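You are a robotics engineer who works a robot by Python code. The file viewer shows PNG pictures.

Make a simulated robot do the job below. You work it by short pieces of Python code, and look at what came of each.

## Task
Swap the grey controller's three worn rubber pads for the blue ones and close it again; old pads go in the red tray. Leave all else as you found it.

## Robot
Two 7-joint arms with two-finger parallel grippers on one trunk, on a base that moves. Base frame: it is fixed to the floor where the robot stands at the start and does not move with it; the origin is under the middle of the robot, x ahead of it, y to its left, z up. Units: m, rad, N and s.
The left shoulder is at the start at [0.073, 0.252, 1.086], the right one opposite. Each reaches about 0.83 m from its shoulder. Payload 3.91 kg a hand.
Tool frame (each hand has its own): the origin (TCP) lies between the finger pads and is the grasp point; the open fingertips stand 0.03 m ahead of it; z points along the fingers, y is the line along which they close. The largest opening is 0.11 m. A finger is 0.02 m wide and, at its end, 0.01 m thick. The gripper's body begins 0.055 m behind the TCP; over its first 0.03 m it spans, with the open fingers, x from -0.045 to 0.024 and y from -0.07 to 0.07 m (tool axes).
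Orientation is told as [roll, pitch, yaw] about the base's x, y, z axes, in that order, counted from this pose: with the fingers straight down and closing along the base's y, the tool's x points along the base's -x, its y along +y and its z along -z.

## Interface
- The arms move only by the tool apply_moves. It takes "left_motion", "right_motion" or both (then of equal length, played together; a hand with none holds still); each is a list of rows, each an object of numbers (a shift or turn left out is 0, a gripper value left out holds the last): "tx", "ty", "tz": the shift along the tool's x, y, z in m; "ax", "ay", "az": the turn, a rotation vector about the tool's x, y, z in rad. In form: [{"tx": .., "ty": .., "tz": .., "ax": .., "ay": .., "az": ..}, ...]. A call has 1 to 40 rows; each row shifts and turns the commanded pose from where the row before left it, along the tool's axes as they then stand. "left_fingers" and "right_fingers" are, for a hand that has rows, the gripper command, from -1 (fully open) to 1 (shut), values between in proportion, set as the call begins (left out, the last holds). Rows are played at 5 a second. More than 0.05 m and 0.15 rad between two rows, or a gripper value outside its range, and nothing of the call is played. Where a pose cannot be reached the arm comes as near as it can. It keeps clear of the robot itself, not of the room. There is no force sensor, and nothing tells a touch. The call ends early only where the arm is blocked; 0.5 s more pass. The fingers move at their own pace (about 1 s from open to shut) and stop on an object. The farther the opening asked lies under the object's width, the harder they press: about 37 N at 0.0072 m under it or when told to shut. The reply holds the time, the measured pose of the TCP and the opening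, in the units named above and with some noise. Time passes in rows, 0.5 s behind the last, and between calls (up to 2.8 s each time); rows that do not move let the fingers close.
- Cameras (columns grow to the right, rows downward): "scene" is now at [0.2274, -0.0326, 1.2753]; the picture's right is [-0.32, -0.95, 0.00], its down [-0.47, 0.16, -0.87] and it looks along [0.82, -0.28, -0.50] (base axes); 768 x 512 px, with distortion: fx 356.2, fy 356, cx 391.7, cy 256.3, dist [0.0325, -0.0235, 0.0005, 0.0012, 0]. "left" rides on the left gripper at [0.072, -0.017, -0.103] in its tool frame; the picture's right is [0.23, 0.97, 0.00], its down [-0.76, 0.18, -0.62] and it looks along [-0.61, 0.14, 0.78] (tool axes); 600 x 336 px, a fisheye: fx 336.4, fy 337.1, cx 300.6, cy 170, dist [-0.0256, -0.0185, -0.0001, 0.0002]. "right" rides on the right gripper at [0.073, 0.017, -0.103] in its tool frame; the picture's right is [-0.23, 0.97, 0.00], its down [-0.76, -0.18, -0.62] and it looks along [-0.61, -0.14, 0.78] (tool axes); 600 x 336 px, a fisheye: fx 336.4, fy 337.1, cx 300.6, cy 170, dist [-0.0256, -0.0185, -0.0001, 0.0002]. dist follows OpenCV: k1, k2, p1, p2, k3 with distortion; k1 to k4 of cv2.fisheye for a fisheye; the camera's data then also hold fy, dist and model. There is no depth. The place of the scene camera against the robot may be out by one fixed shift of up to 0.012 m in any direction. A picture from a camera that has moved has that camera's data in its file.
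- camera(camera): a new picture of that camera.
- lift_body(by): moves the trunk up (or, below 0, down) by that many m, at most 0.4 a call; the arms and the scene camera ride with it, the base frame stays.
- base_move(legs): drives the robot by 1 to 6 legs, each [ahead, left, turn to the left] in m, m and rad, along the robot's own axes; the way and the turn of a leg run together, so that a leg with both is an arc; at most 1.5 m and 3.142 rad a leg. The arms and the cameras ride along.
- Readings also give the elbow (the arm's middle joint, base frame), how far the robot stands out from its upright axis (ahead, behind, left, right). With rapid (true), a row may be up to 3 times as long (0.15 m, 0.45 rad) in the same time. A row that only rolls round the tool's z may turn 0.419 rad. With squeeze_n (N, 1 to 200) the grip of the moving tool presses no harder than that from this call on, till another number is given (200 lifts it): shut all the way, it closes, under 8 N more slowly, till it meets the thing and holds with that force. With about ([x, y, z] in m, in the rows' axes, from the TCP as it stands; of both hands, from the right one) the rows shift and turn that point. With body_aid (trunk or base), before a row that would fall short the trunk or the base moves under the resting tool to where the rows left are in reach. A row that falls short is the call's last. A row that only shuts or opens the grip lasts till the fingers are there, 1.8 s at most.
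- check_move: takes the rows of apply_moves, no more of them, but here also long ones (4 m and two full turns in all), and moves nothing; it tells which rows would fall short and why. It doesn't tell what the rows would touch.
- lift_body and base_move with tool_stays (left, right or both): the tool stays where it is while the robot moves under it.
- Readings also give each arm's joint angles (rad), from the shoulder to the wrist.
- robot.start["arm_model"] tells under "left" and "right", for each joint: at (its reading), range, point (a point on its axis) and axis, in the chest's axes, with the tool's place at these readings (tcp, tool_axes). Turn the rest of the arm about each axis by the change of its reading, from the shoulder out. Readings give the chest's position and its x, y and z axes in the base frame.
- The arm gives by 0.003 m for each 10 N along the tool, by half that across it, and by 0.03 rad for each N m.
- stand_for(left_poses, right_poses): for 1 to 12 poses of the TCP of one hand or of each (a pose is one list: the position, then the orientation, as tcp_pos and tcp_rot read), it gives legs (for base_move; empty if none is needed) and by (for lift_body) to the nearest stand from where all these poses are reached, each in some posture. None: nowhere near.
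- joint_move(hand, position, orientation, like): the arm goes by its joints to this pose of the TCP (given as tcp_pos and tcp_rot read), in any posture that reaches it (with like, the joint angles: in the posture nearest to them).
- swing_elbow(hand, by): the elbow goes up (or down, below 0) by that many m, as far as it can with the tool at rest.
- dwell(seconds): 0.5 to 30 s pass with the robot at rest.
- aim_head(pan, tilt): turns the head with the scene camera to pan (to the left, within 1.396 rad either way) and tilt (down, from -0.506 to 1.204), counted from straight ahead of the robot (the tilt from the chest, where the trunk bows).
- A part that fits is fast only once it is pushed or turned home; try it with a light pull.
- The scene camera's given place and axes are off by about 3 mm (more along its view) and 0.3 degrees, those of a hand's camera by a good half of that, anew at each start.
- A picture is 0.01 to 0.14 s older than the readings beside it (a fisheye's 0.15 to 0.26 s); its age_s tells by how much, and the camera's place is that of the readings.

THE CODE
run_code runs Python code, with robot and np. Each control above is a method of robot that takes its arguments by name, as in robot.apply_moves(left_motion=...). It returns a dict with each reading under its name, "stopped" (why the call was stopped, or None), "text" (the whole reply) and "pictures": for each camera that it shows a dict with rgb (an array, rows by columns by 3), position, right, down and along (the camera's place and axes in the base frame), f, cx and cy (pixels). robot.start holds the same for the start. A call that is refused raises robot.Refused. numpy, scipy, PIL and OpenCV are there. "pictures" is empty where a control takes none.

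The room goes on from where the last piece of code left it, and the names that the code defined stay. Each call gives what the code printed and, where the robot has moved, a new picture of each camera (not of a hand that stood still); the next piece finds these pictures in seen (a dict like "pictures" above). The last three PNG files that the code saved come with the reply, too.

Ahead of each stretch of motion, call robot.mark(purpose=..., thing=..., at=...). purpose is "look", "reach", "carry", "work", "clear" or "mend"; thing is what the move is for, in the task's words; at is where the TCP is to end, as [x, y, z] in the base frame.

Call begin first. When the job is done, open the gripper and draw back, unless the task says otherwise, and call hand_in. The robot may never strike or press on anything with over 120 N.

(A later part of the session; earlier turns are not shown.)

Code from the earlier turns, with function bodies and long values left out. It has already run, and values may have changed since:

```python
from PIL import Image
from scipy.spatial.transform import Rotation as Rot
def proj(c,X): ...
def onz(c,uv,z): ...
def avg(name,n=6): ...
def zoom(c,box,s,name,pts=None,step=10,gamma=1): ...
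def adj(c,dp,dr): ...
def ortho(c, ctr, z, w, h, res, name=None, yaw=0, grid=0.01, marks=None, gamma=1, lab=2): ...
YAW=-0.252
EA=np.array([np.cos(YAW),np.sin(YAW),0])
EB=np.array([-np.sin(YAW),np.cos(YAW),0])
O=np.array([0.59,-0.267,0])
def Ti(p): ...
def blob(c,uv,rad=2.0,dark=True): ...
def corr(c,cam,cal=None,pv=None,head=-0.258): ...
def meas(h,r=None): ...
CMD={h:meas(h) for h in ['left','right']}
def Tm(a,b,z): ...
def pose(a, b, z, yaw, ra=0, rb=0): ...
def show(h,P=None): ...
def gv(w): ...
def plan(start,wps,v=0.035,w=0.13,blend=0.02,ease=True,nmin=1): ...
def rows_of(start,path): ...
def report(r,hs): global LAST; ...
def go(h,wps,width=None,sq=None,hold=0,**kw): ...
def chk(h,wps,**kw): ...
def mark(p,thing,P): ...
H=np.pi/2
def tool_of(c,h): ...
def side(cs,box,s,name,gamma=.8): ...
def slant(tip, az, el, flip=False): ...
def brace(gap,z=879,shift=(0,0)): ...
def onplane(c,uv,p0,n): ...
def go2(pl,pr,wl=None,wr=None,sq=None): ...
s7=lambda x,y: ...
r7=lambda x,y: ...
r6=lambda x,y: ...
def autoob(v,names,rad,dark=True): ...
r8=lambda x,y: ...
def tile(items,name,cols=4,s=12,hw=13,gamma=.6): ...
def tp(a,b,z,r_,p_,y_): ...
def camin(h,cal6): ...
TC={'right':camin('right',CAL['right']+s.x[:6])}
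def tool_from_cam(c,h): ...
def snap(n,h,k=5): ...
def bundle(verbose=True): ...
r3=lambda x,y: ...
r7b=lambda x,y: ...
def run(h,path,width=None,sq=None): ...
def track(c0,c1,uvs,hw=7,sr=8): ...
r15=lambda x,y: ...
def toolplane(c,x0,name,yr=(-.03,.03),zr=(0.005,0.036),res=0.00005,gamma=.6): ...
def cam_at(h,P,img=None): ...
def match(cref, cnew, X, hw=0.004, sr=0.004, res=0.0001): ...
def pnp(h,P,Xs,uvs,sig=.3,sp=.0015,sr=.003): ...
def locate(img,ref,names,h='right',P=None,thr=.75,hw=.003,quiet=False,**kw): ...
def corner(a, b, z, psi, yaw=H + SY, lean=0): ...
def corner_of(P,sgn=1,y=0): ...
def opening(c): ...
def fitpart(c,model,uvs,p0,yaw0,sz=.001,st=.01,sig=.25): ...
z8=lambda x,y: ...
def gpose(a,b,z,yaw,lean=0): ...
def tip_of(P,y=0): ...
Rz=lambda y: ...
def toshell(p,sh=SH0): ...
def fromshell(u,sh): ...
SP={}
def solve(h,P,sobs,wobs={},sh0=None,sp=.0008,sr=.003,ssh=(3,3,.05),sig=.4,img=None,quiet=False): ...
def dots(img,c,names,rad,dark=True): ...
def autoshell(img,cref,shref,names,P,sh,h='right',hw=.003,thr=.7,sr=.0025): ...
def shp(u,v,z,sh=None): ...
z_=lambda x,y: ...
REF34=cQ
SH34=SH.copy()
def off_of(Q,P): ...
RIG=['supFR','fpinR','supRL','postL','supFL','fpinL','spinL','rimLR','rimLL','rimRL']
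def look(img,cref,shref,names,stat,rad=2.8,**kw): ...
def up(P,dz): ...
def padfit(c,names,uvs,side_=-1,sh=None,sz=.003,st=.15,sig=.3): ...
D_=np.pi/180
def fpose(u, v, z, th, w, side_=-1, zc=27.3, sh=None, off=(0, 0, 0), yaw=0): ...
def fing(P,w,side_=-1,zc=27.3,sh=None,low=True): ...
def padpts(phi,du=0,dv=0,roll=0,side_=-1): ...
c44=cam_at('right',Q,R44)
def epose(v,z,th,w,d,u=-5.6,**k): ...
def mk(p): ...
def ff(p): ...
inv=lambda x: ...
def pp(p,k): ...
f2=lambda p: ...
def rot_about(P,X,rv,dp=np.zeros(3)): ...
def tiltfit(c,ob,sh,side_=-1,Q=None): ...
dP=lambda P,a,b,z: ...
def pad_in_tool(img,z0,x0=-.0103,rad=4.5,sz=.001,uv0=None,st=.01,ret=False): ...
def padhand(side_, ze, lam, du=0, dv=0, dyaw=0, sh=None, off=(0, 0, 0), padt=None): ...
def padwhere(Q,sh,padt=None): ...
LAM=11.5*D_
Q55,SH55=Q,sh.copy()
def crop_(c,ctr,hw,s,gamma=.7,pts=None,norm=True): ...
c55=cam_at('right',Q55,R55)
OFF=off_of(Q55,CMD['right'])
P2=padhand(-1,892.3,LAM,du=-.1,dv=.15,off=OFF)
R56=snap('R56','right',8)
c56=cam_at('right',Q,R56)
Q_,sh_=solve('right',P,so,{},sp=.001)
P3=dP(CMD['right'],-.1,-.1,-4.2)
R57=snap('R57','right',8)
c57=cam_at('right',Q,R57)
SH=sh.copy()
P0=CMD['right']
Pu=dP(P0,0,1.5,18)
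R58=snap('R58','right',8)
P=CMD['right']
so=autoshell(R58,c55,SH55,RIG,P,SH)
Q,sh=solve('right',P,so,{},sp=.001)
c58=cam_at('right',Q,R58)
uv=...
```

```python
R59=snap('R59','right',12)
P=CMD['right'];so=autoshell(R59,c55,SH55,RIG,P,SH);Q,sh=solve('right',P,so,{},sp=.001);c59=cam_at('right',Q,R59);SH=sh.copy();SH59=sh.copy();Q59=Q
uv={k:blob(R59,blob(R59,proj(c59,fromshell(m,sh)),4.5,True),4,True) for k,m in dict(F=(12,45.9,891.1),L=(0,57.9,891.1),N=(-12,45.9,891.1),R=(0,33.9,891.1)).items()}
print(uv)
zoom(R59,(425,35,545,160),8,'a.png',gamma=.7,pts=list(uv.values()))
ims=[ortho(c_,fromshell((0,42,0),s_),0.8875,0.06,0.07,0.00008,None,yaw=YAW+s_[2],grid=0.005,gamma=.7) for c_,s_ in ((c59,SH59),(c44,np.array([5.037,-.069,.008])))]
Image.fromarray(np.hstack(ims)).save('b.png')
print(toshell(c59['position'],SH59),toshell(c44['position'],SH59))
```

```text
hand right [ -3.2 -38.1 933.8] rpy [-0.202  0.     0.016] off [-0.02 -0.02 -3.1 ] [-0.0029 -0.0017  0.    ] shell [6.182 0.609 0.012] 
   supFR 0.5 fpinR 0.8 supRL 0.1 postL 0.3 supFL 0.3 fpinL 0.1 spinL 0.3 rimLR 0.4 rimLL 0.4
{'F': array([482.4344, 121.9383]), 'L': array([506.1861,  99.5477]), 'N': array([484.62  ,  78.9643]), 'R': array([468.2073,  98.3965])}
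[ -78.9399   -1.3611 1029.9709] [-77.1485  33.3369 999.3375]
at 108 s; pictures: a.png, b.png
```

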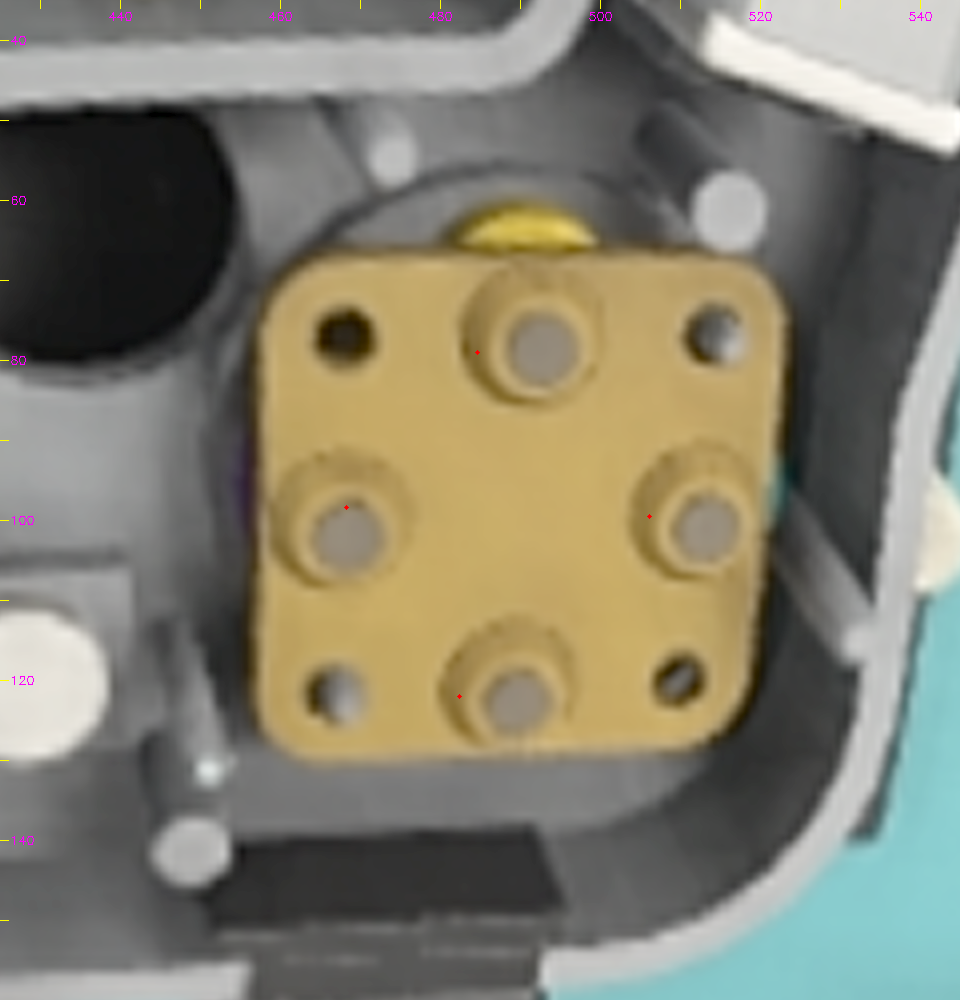

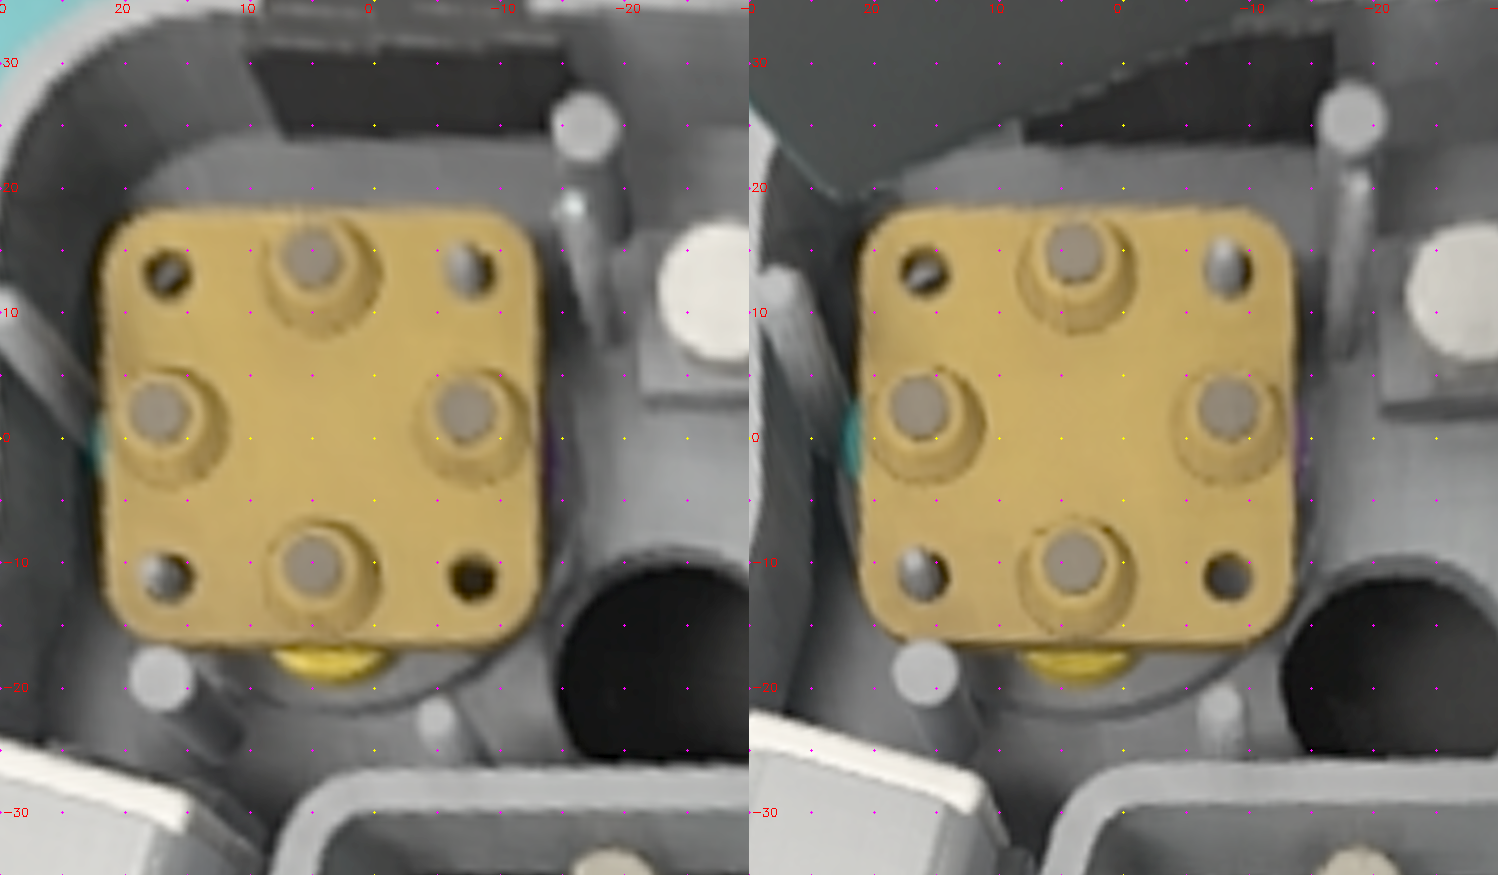

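```python
def Rsc(th,gam,psi,sh=None):
    sh=SH if sh is None else sh
    return gpose(0,0,0,sh[2]-gam*D_,-th*D_)[1]@Rot.from_rotvec([0,psi*D_,0]).as_matrix()
def scoop(u,v,z,th,gam,psi,w,d,xc=4.7,off=(0,0,0),sh=None):
    # the lower (right) finger's face touches shell point (u,v,z) at depth d from its tip and at tool x=xc
    sh=SH if sh is None else sh;R=Rsc(th,gam,psi,sh)
    return Tm(*(shp(u,v,z,sh)-np.array(off)))-R@np.array([xc,-(w/2+.3),27.5-d])/1000,R
def toshells(X,sh): 
    q=np.c_[(X-O)@EA,(X-O)@EB,X[:,2]]*1000-np.array([sh[0],sh[1],0]);return q@Rz(-sh[2]).T
def fingerpts(w,sg,rounded):
    pts=[]
    for x in np.linspace(-11.3,8.7,21):
        prof=[(.3,z) for z in np.arange(0,27.6,1.)]+[(.3,27.5)]
        if rounded: prof+=[(y,27.5+.9*min(y,5)/5) for y in np.arange(.5,6.5,.7)]+[(6+5*np.sin(a),23.4+5*np.cos(a)) for a in np.linspace(0,H,9)]
        else: prof+=[(y,28.4) for y in np.arange(.5,11.1,.7)]
        prof+=[(11,z) for z in np.arange(2,23.5 if rounded else 28.4,1.)]+[(16,z) for z in np.arange(-30,3,2.)]
        pts+=[(x,sg*(w/2+y),z) for y,z in prof]
    return np.array(pts)/1000
def clear_(P,w,sh=None,rounded=True):
    sh=SH if sh is None else sh
    S=toshells(P[0]+np.r_[fingerpts(w,1,rounded),fingerpts(w,-1,rounded)]@P[1].T,sh);u,v,z=S.T;o={}
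    cyl=lambda cu,cv,r,top:np.maximum(np.hypot(u-cu,v-cv)-r,z-top).min()
    o['floor']=np.maximum(z-880,9.7-np.hypot(u+15.6,np.abs(v)-18.3)).min()
    o['ring']=cyl(0,45.9,20.3,884);o['btn']=cyl(0,33.9,6,887.5);o['fpin']=cyl(-26.4,34.1,1.6,898.2);o['tall']=cyl(12,23.95,1.4,896.7)
    o['wall']=np.maximum(np.maximum(u+27,z-894.7),np.abs(v)-37).min();o['frame']=np.maximum(np.maximum(5.4-u,z-887),np.abs(v)-21).min();o['sup']=cyl(-21.1,56.7,2.5,892.2)
    U=toshells(P[0]+fingerpts(w,1,rounded)@P[1].T,sh);o['upper z']=U[:,2].min()
    B=toshells(P[0]+np.array([[x,-70,z] for x in(-45,24) for z in (-55,-85)])/1000@P[1].T,sh);o['body']=B[B[:,2].argmin()].round(0).tolist()
    return {k:(round(float(x),1) if k!='body' else x) for k,x in o.items()}
for th,gam,psi,d in [(33,14,-12,3),(33,14,-12,3.6),(36,14,-14,3.2),(30,14,-12,3.6),(33,14,12,3),(33,18,-10,3.3),(38,16,-14,3.2)]:
    C=np.array([-13,32.9])-4*np.array([np.sin(gam*D_),np.cos(gam*D_)])
    P=scoop(C[0],C[1],887.5,th,gam,psi,18,d)
    print((th,gam,psi,d),clear_(P,18),clear_(P,18,rounded=False)['floor'])
print(toshells(P[0]+np.array([[8.7,-9.3,27.5],[-11.3,-9.3,27.5]])/1000@P[1].T,SH))
```

```text
(33, 14, -12, 3) {'floor': 0.4, 'ring': 0.4, 'btn': 1.8, 'fpin': 7.7, 'tall': 8.9, 'wall': 1.4, 'frame': 3.7, 'sup': 7.8, 'upper z': 894.5, 'body': [-70.0, -51.0, 916.0]} 0.2
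(33, 14, -12, 3.6) {'floor': 0.0, 'ring': -0.1, 'btn': 1.5, 'fpin': 7.7, 'tall': 8.7, 'wall': 1.3, 'frame': 3.5, 'sup': 7.8, 'upper z': 894.0, 'body': [-70.0, -51.0, 916.0]} -0.3
(36, 14, -14, 3.2) {'floor': 0.1, 'ring': 0.2, 'btn': 1.9, 'fpin': 7.6, 'tall': 8.9, 'wall': 0.3, 'frame': 3.7, 'sup': 8.1, 'upper z': 895.1, 'body': [-73.0, -51.0, 910.0]} -0.1
(30, 14, -12, 3.6) {'floor': 0.3, 'ring': -0.0, 'btn': 1.5, 'fpin': 7.6, 'tall': 8.7, 'wall': 1.7, 'frame': 3.6, 'sup': 7.7, 'upper z': 893.0, 'body': [-70.0, -49.0, 921.0]} 0.1
(33, 14, 12, 3) {'floor': -2.4, 'ring': -2.4, 'btn': -1.0, 'fpin': 7.2, 'tall': 8.5, 'wall': 7.0, 'frame': 3.3, 'sup': 6.7, 'upper z': 892.4, 'body': [28.0, -72.0, 911.0]} -4.3
(33, 18, -10, 3.3) {'floor': 0.3, 'ring': 0.2, 'btn': 2.3, 'fpin': 7.3, 'tall': 9.2, 'wall': 0.7, 'frame': 4.0, 'sup': 9.0, 'upper z': 894.3, 'body': [-74.0, -48.0, 917.0]} -0.2
(38, 16, -14, 3.2) {'floor': 0.0, 'ring': 0.2, 'btn': 2.3, 'fpin': 7.4, 'tall': 9.2, 'wall': -0.6, 'frame': 4.0, 'sup': 8.8, 'upper z': 895.7, 'body': [-76.0, -49.0, 907.0]} -0.1
[[-16.3981  32.3216 884.2907]
 [  1.435   24.1092 888.1035]]
at 108 s; pictures: none, as the robot has not moved
```

```python
TH,GA,PSI=34,15,-12
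nh=np.array([np.sin(GA*D_),np.cos(GA*D_)]);CC=np.array([-13,32.8])-4.2*nh
Cp=CC-1.5*nh
Ppre=scoop(Cp[0],Cp[1],887.5,TH,GA,PSI,18,-4.5,off=(0,0,-.5))
Pw=up(Ppre,16)
print(show('right',Ppre),clear_(Ppre,18))
pth=plan(CMD['right'],[Pw,Ppre],w=.12,blend=.008)
print([round(float(toshells(p[0]+np.r_[fingerpts(w_,1,True),fingerpts(w_,-1,True)]@p[1].T,SH)[:,2].min()),1) for p,w_ in zip(pth,[40,30]+[18]*20)])
chk('right',[Pw,Ppre,scoop(-12,31,899,46,18,3,18,3)])
```

```text
right [-13.2  18.2 920. ] rpy [ 0.604 -0.173 -0.368] {'floor': 6.2, 'ring': 6.7, 'btn': 8.1, 'fpin': 8.4, 'tall': 12.2, 'wall': 0.7, 'frame': 6.9, 'sup': 10.9, 'upper z': 901.4, 'body': [-75.0, -56.0, 921.0]}
[904.8, 907.0, 906.6, 905.1, 903.8, 902.9, 902.4, 899.8, 886.2]
every row is in reach
at 108 s; pictures: scene
```

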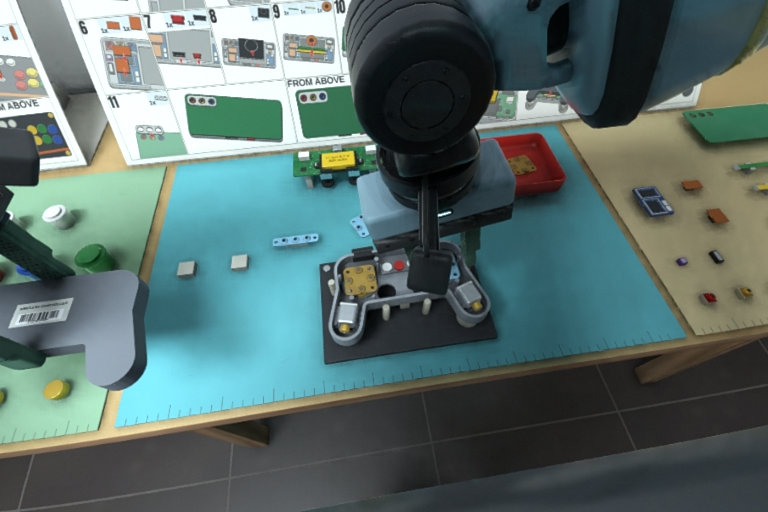

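```python
pth=pth[:-2]+[up(Ppre,12.5),up(Ppre,6.5),up(Ppre,2),Ppre,Ppre,Ppre,Ppre]
mark('reach','old left rubber pad',scoop(CC[0],CC[1],887.5,TH,GA,PSI,18,3))
r=run('right',pth,width=18,sq=15)
R60=snap('R60','right',8)
P=CMD['right'];so=autoshell(R60,c59,SH59,RIG+['oRF','oRN','oRL','oRR','pRNL'],P,SH,thr=.6);Q,sh=solve('right',P,so,{},sp=.001);c60=cam_at('right',Q,R60)
im=np.ascontiguousarray((255*(R60['rgb']/255.)**.7).astype(np.uint8))
zoom(im,(0,0,600,260),3,'a.png',pts=proj(c60,np.array([fromshell(SP[k],sh) for k in SP if k[:2]!='oS'])),step=20)
```

```text
t111.1 right [-13.9  17.2 920.9] rpy [ 0.604 -0.174 -0.367] err [-0.7 -1.   0.9] [ 0.    -0.001  0.001] w 17.9
hand right [-13.1  18.4 919.6] rpy [ 0.604 -0.172 -0.368] off [ 0.1   0.21 -0.32] [0.0005 0.001  0.    ] shell [ 5.269 -1.287  0.017] 
   supFR 0.8 fpinR 1.5 supRL 0.6 supFL 0.8 fpinL 0.8 spinL 0.4 rimLR 0.8 rimLL 1.5 oRN 0.5 oRL 0.4 pRNL 1.3
at 111 s; pictures: scene, right, a.png
```

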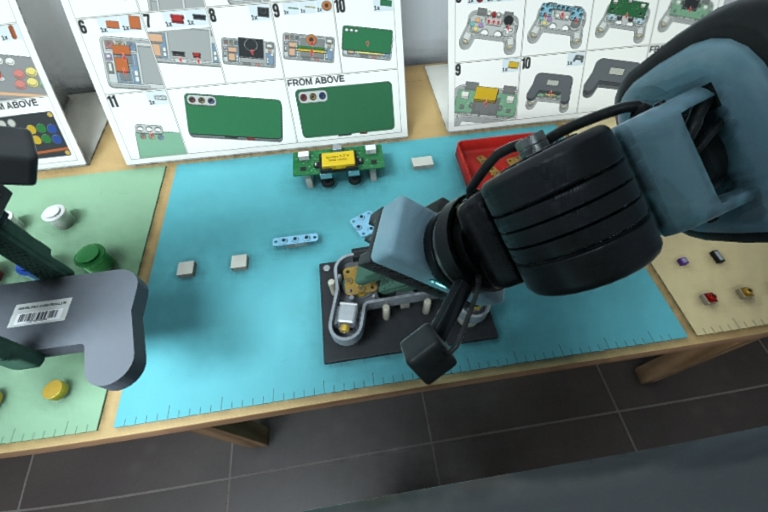

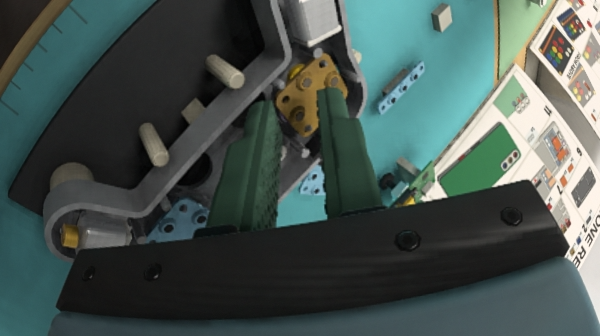

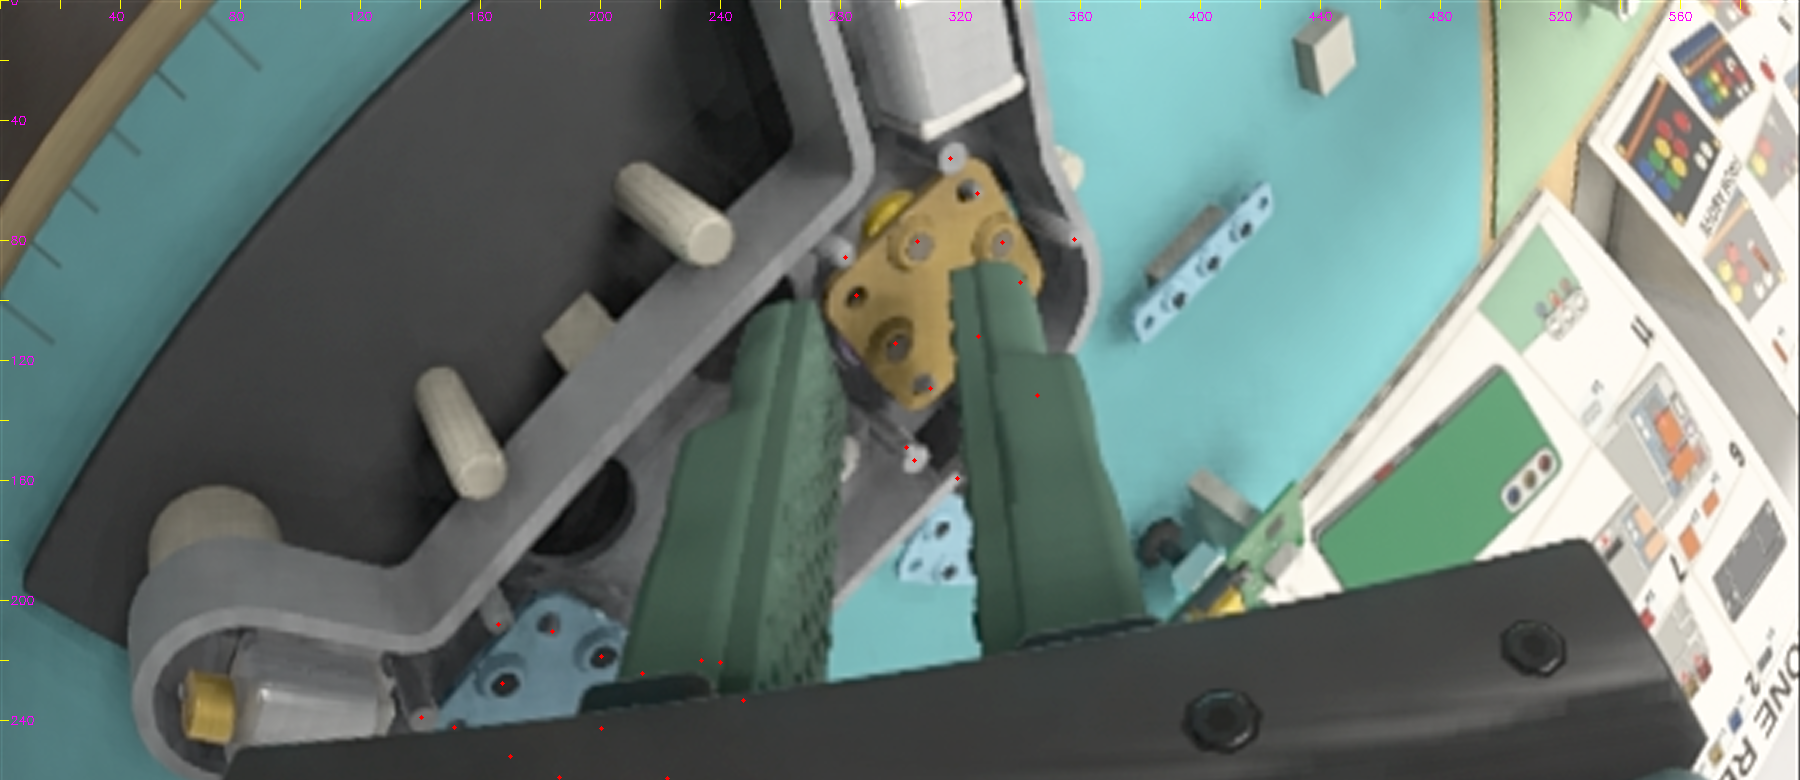

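```python
SP.update(oLN=(-12,45.9,891.1),oLR=(0,33.9,891.1))
so2={k:v for k,v in so.items() if k[:3]!='rim'}
Q,sh=solve('right',P,so2,{},sp=.001);Q60,SH60=Q,sh.copy();c60=cam_at('right',Q,R60)
tr={k:match(c59,adj(c60,fromshell(m,SH59)-fromshell(m,sh),np.zeros(3)),fromshell(m,SH59),.0035,.002) for k,m in dict(N=(-12,45.9,891.1),L=(0,57.9,891.1),R=(0,33.9,891.1),hNR=(-12,33.9,889.5)).items()};print(tr)
ims=[ortho(c_,fromshell((-5,38,0),s_),0.8895,0.04,0.04,0.00005,None,yaw=YAW+s_[2],grid=0.005,gamma=.7,lab=1) for c_,s_ in ((c59,SH59),(c60,SH60))]
Image.fromarray(np.hstack(ims)).save('b.png')
for g_ in (5,15,25):
    n_=np.array([np.sin(g_*D_),np.cos(g_*D_)]);c_=np.array([-13,32.9])-4*n_
    print(g_,np.round(Q[1].T@(fromshell((c_[0],c_[1],887.5),sh)-Q[0])*1000,2))
```

```text
hand right [-13.1  18.4 919.6] rpy [ 0.603 -0.171 -0.368] off [ 0.1   0.22 -0.36] [0.0004 0.0025 0.    ] shell [ 5.247 -1.357  0.015] 
   supFR 0.9 fpinR 1.4 supRL 0.3 supFL 0.5 fpinL 1.0 spinL 0.1 oRN 0.6 oRL 0.4 pRNL 1.3
{'N': (array([306.6382,  81.8249]), 0.7268093824386597), 'L': (array([334.3854,  80.733 ]), 0.6321832537651062), 'R': (array([299.454 , 115.8882]), 0.5786990523338318), 'hNR': (array([286.0463,  99.0205]), 0.9039914608001709)}
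5 [ 4.44 -9.84 31.85]
15 [ 5.11 -9.89 31.68]
25 [ 5.8  -9.84 31.57]
at 111 s; pictures: b.png
```

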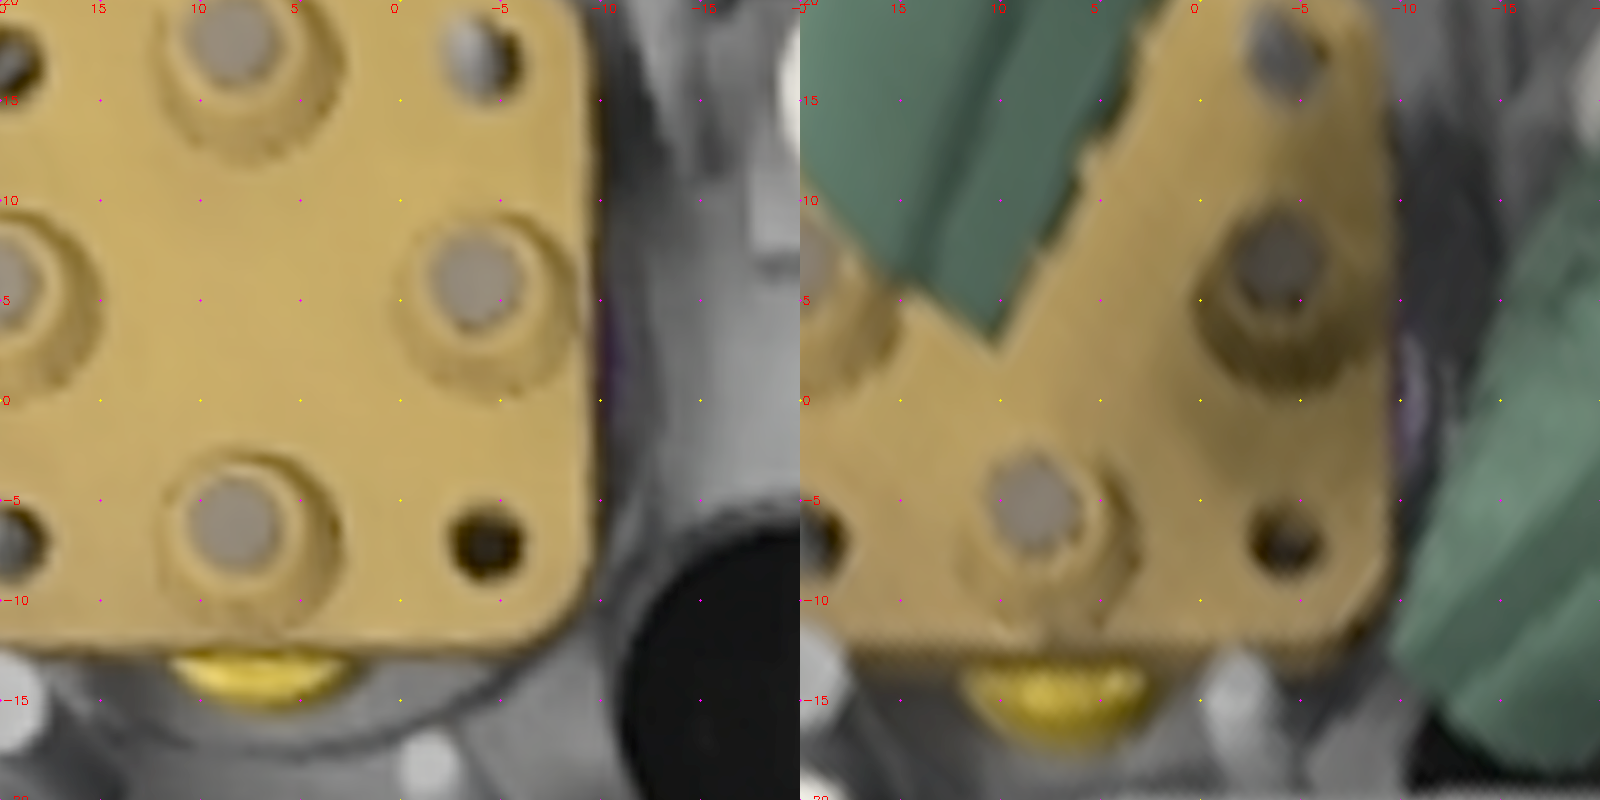

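```python
SH=SH60.copy();OFF=off_of(Q60,CMD['right'])
CC=np.array([-13.1,32.7])-4.0*nh
sc=lambda s,d,dz=0,th=TH,ga=GA,ps=PSI,dg=0,w=18:scoop(*(CC+s*nh+dg*np.array([.707,.707])),887.5+dz,th,ga,ps,w,d,off=OFF)
path=[sc(-1.0,-3.6),sc(-1.0,-1),sc(-.9,1.8),sc(-.6,3.0),sc(.1,3.1),sc(.5,3.1)]
print(clear_(path[-1],18))
r=run('right',path+[path[-1]]*3)
R61=snap('R61','right',8)
NAMES=['supFR','fpinR','supRL','supFL','fpinL','spinL','oRN','oRL','pRNL','pLNL','postL']
P=CMD['right'];so=autoshell(R61,c60,SH60,NAMES,P,SH,thr=.6);Q,sh=solve('right',P,so,{},sp=.001);c61=cam_at('right',Q,R61);Q61,SH61=Q,sh.copy()
PADL=dict(N=(-12.2,45.7,891.1),L=(-.2,57.7,891.1),R=(-.2,33.7,891.1),hNR=(-12.2,33.7,889.5))
for k,m in PADL.items():
    uv,q_=match(c60,adj(c61,fromshell(m,SH60)-fromshell(m,sh),np.zeros(3)),fromshell(m,SH60),.003,.002);print(k,toshell(onz(c61,uv,m[2]/1000),sh).round(2),round(q_,2))
print(np.round(Q[1].T@(fromshell((CC[0],CC[1],887.5),sh)-Q[0])*1000,2))
side([R60,R61],(250,40,370,150),7,'a.png',gamma=.65)
```

```text
{'floor': 0.7, 'ring': 0.5, 'btn': 1.9, 'fpin': 7.5, 'tall': 9.0, 'wall': 1.0, 'frame': 3.8, 'sup': 8.2, 'upper z': 895.1, 'body': [-72.0, -50.0, 915.0]}
t113.0 right [-12.   22.4 914.2] rpy [ 0.604 -0.173 -0.367] err [-0.8  0.8  0.5] [ 0.     0.    -0.001] w 17.9
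hand right [-11.3  21.6 913.6] rpy [ 0.603 -0.173 -0.365] off [-0.06 -0.05 -0.05] [-0.0005  0.0004 -0.    ] shell [ 5.822 -0.877  0.016] 
   fpinR 0.5 supRL 0.2 supFL 0.2 fpinL 0.4 spinL 0.4 oRN 0.2 pRNL 0.4 pLNL 0.1 postL 0.5
N [-12.18  45.83 891.1 ] 0.79
L [ -0.41  57.73 891.1 ] 0.7
R [  0.    33.92 891.1 ] 0.86
hNR [-12.29  33.86 889.5 ] 0.98
[ 4.35 -9.15 24.97]
at 113 s; pictures: scene, right, a.png
```

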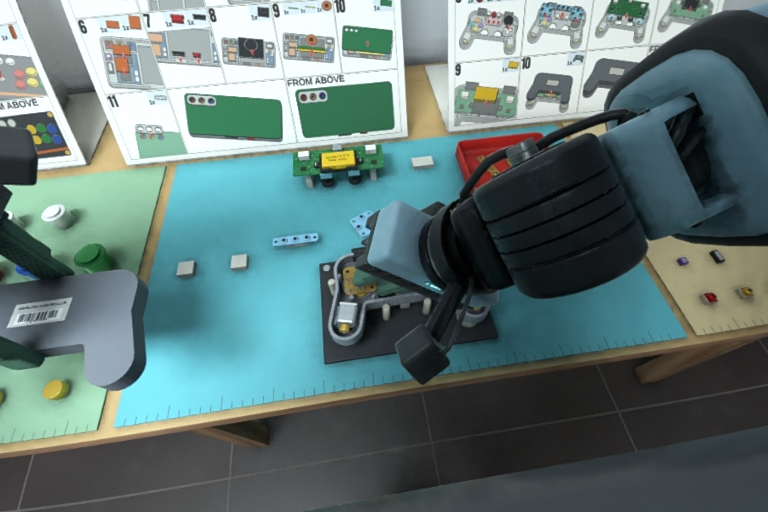

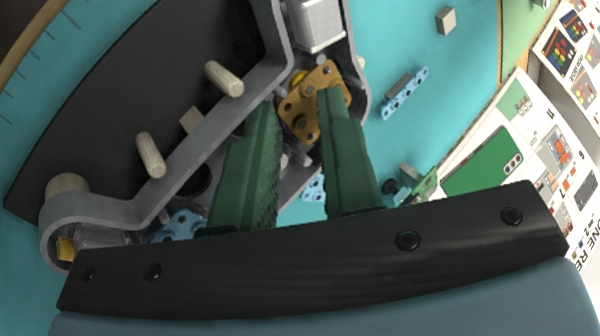

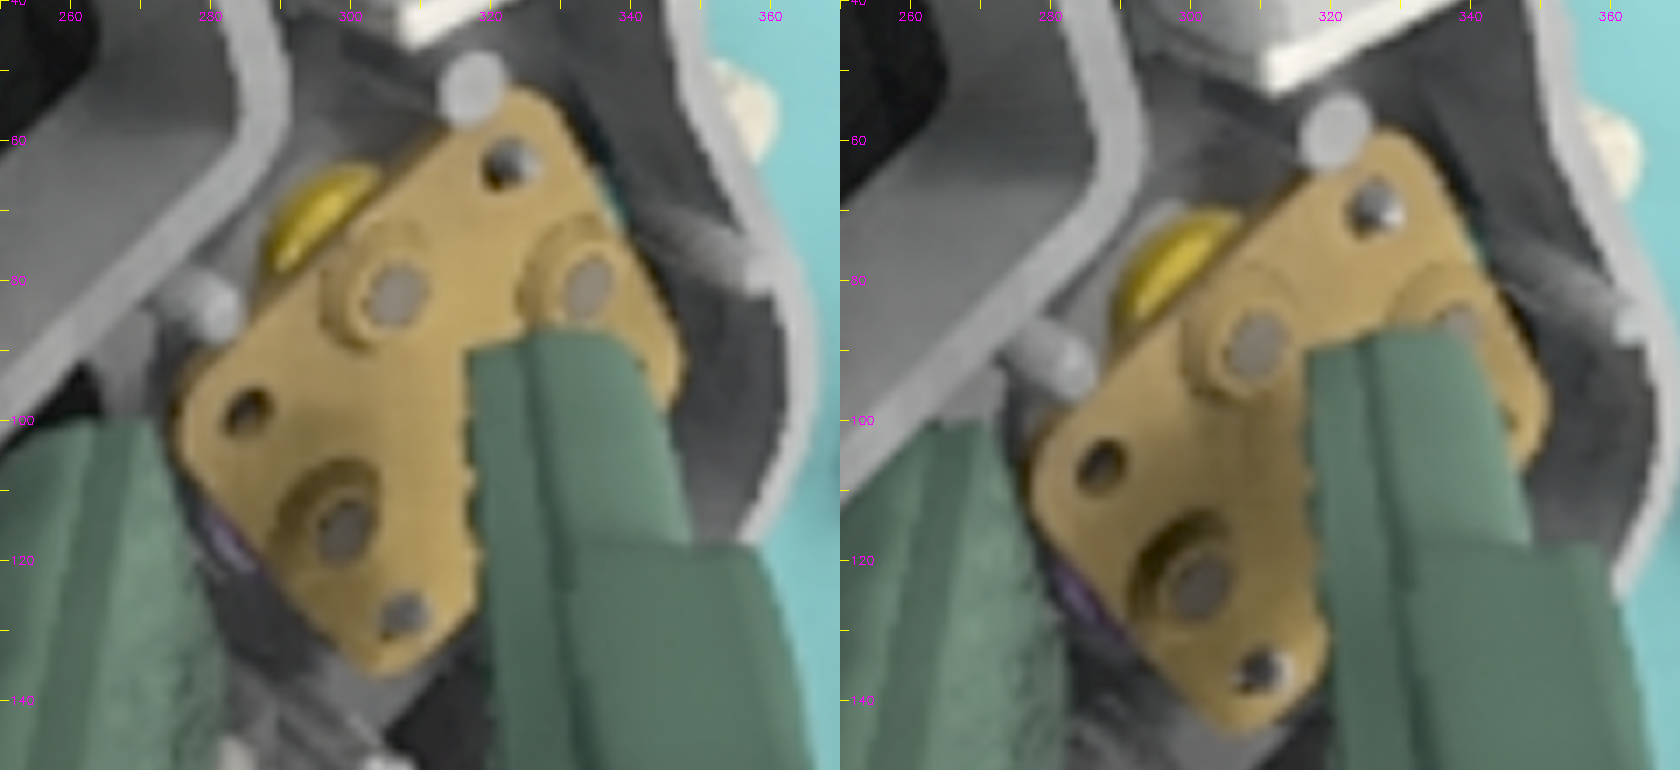

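```python
R61=avg('right',14);c61=cam_at('right',Q61,R61);t=TC['right']
edge=proj(t,np.array([[x,-9.3,27.5] for x in np.linspace(8.7,-11.3,6)]+[[8.7,-9.3,z] for z in (20,12,4)])/1000)
arc=[np.array([-13.1,32.7])-4*np.array([np.sin(g*D_),np.cos(g*D_)]) for g in (0,22,45,67,90)]+[np.array([-6,28.7]),np.array([0,28.7])]
pb=proj(c61,np.array([fromshell((a[0],a[1],z),SH61) for a in arc for z in (887.5,889.5)]))
Image.fromarray(np.hstack([crop_(R61,(280,113),22,20,pts=np.r_[edge,pb]),crop_(R61,(280,113),22,20,gamma=.55)])).save('a.png')
```

```text
at 113 s; pictures: a.png
```

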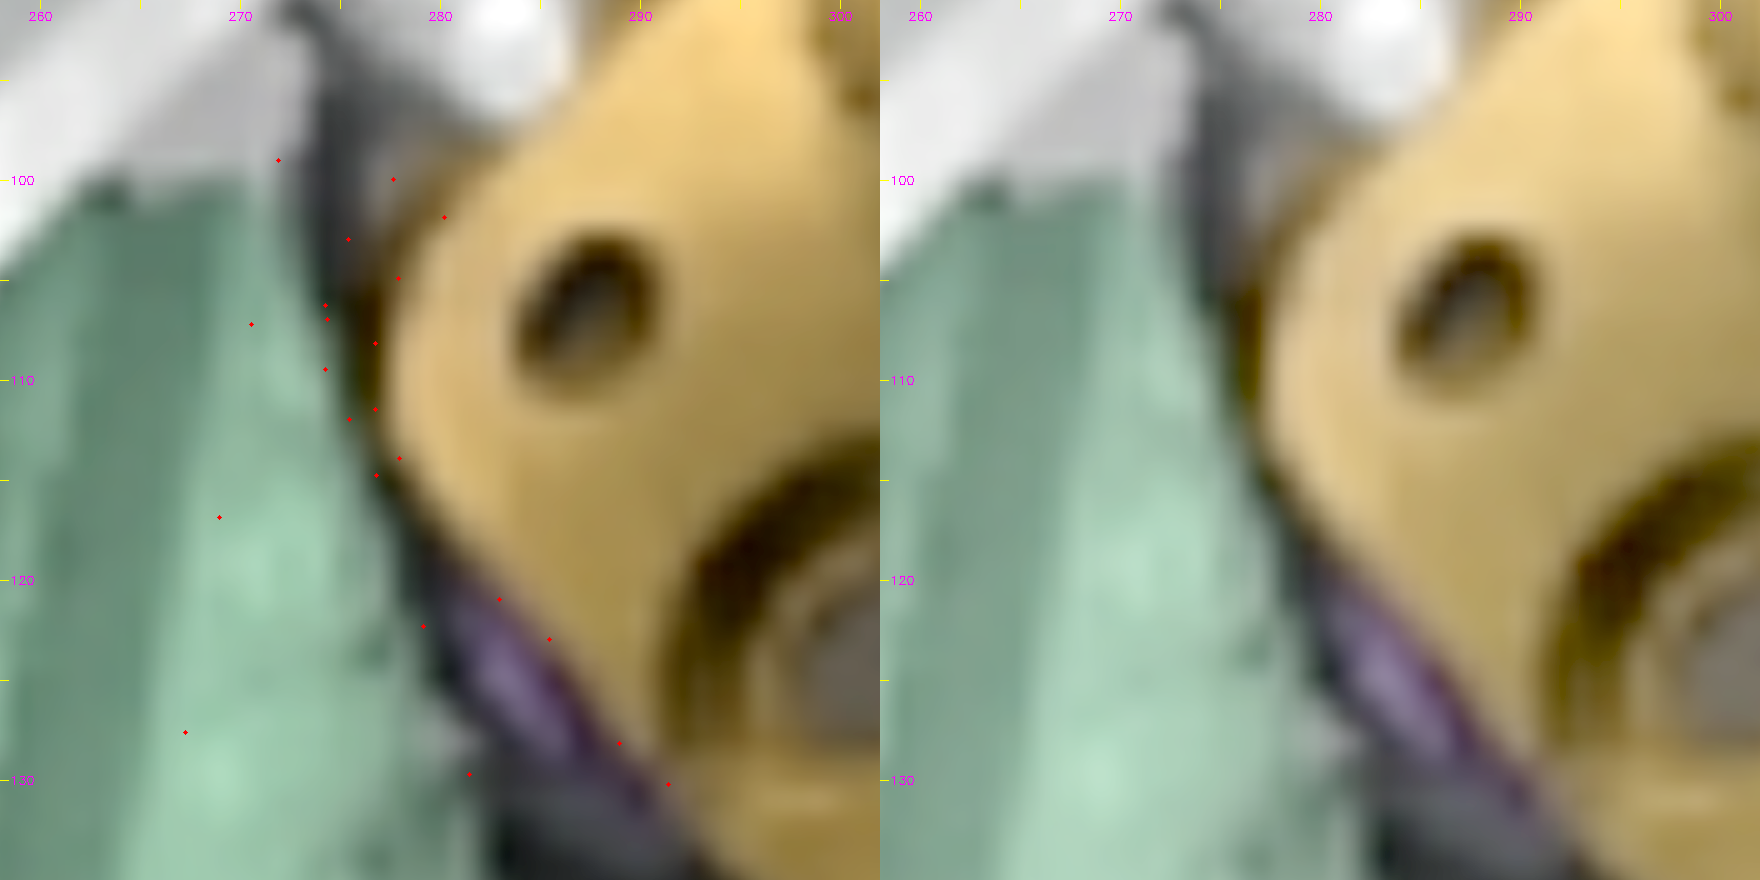

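```python
def lift(dz,s=1.6,extra=0):
    f=min(dz/9,1);ph=np.arcsin(dz/36.3)
    return sc(s+extra,3.1,dz,th=TH+12*f,ga=GA+2*f,ps=PSI+14*f,dg=36.3*(1-np.cos(ph)))
path=[sc(1.2,3.1),lift(.3),lift(1.2),lift(2.5),lift(4),lift(5,extra=.1)]
print([clear_(p,18)['floor'] for p in path],[clear_(p,18)['wall'] for p in path],[clear_(p,18)['btn'] for p in path],[clear_(p,18)['ring'] for p in path])
mark('work','old left rubber pad',lift(11.5))
r=run('right',path+[path[-1]]*3)
R62=snap('R62','right',8)
P=CMD['right'];so=autoshell(R62,c61,SH61,NAMES,P,SH61,thr=.6);Q,sh=solve('right',P,so,{},sp=.001,sh0=SH61);c62=cam_at('right',Q,R62);Q62,SH62=Q,sh.copy()
side([R61,R62],(250,40,370,150),7,'a.png',gamma=.65)
```

```text
[0.3, 0.4, 1.0, 2.3, 3.8, 4.7] [1.2, 1.4, 1.7, 2.4, 2.9, 3.4] [1.2, 0.8, 0.7, 1.0, 1.4, 1.5] [0.1, 0.0, 0.4, 0.8, 1.4, 1.7]
t114.9 right [ -8.5  19.3 917.9] rpy [ 0.709 -0.056 -0.313] err [-0.2 -0.2  0.2] [-0.002  0.001  0.002] w 18.3
hand right [ -8.2  19.5 917.8] rpy [ 0.709 -0.055 -0.315] off [ 0.09 -0.01  0.15] [-0.0016  0.0009  0.0001] shell [ 5.044 -0.829 -0.017] 
   fpinR 0.5 supRL 0.1 supFL 0.9 fpinL 0.2 spinL 0.3 oRN 0.5 oRL 2.2 pRNL 1.0 postL 3.7
at 115 s; pictures: scene, right, a.png
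```

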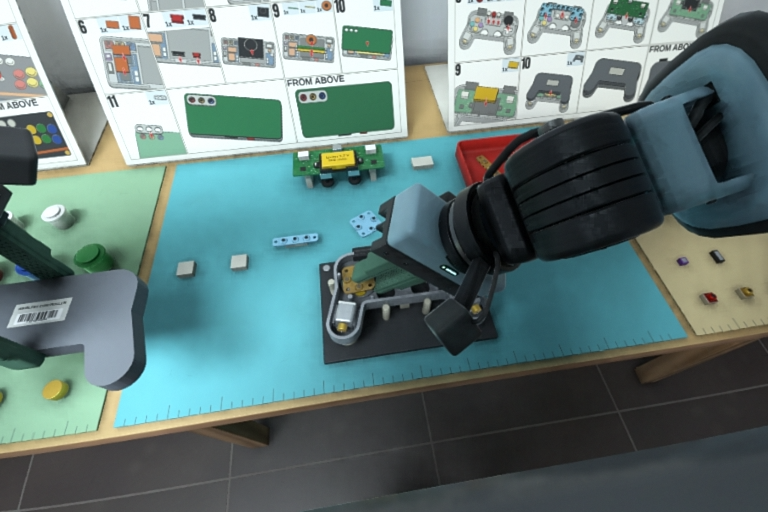

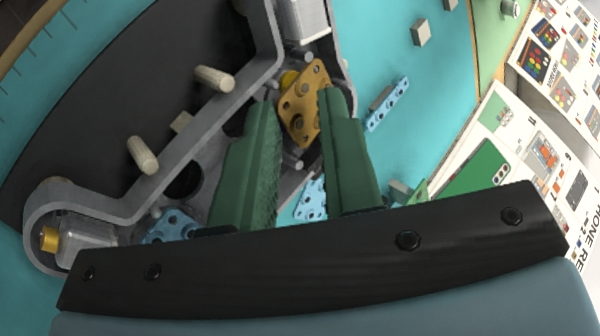

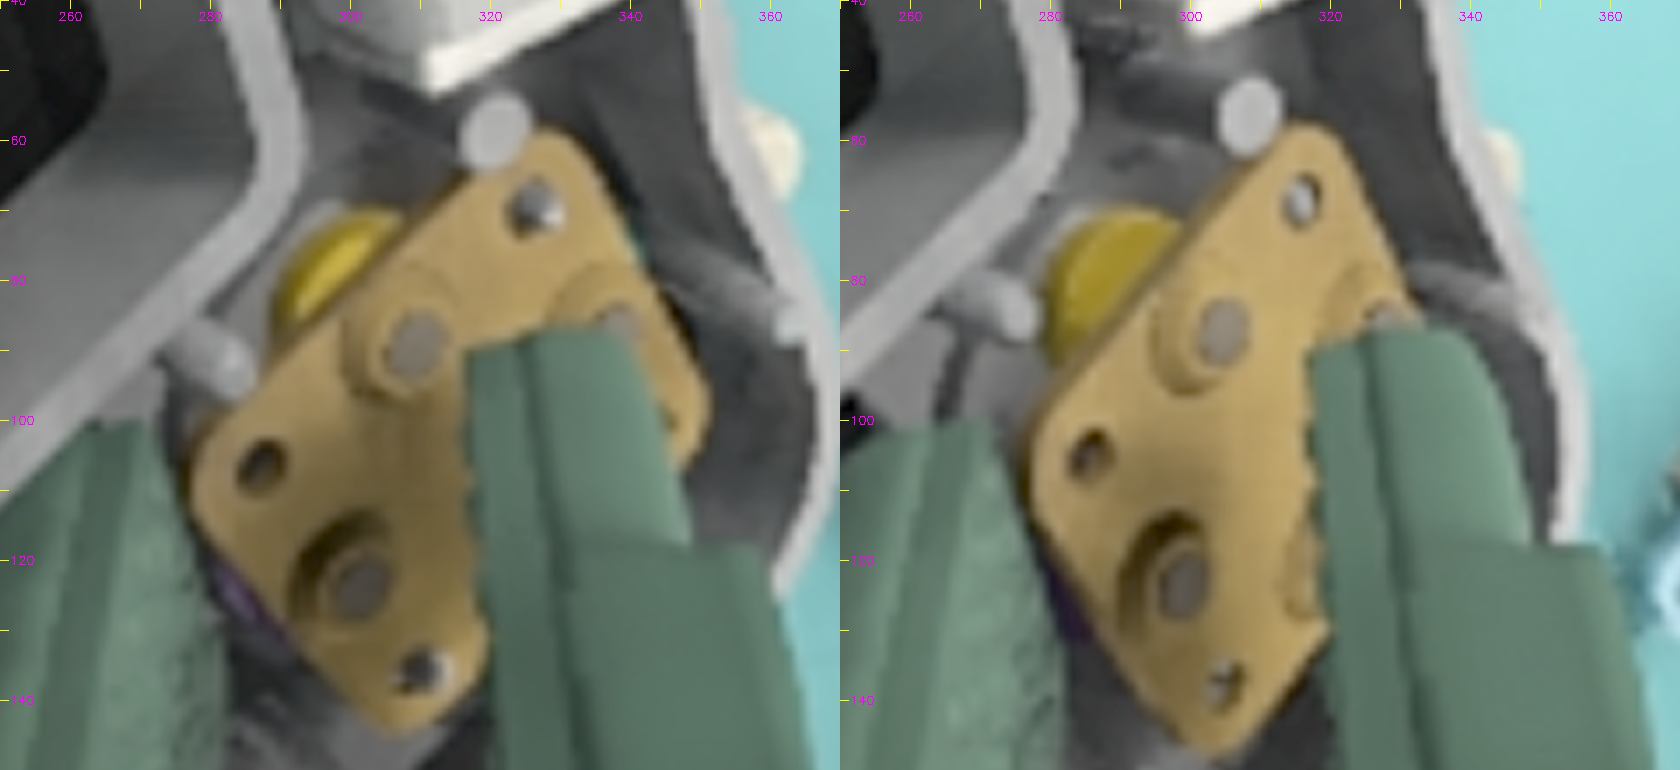

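```python
path=[lift(6,extra=0),lift(7.6,extra=-.15),lift(9.4,extra=-.3),lift(11,extra=-.3),lift(12,extra=-.3)]
print([clear_(p,18)['body'] for p in path],[clear_(p,18)['fpin'] for p in path])
r=run('right',path+[path[-1]]*3)
R63=snap('R63','right',8)
P=CMD['right'];so=autoshell(R63,c62,SH62,NAMES,P,SH62,thr=.7);Q,sh=solve('right',P,so,{},sp=.001,sh0=SH62);c63=cam_at('right',Q,R63);Q63,SH63=Q,sh.copy()
side([R62,R63],(250,40,370,160),7,'a.png',gamma=.65)
```

```text
[[-63.0, -57.0, 912.0], [-60.0, -58.0, 910.0], [9.0, -78.0, 908.0], [9.0, -78.0, 909.0], [9.0, -78.0, 910.0]] [7.8, 8.0, 8.1, 8.3, 8.5]
t116.6 right [ -5.3  17.4 924. ] rpy [ 0.803  0.024 -0.254] err [ 0.  -0.3  0.6] [-0.    -0.     0.003] w 18.1
hand right [ -5.3  17.7 922.6] rpy [ 0.804  0.024 -0.257] off [ 0.05  0.   -0.81] [ 0.0004 -0.0006  0.    ] shell [ 4.571 -0.87  -0.02 ] 
   supFR 3.3 supRL 0.4 supFL 0.3 fpinL 0.4 spinL 2.9 oRN 0.9 pRNL 0.5 postL 1.7
at 117 s; pictures: scene, right, a.png
```

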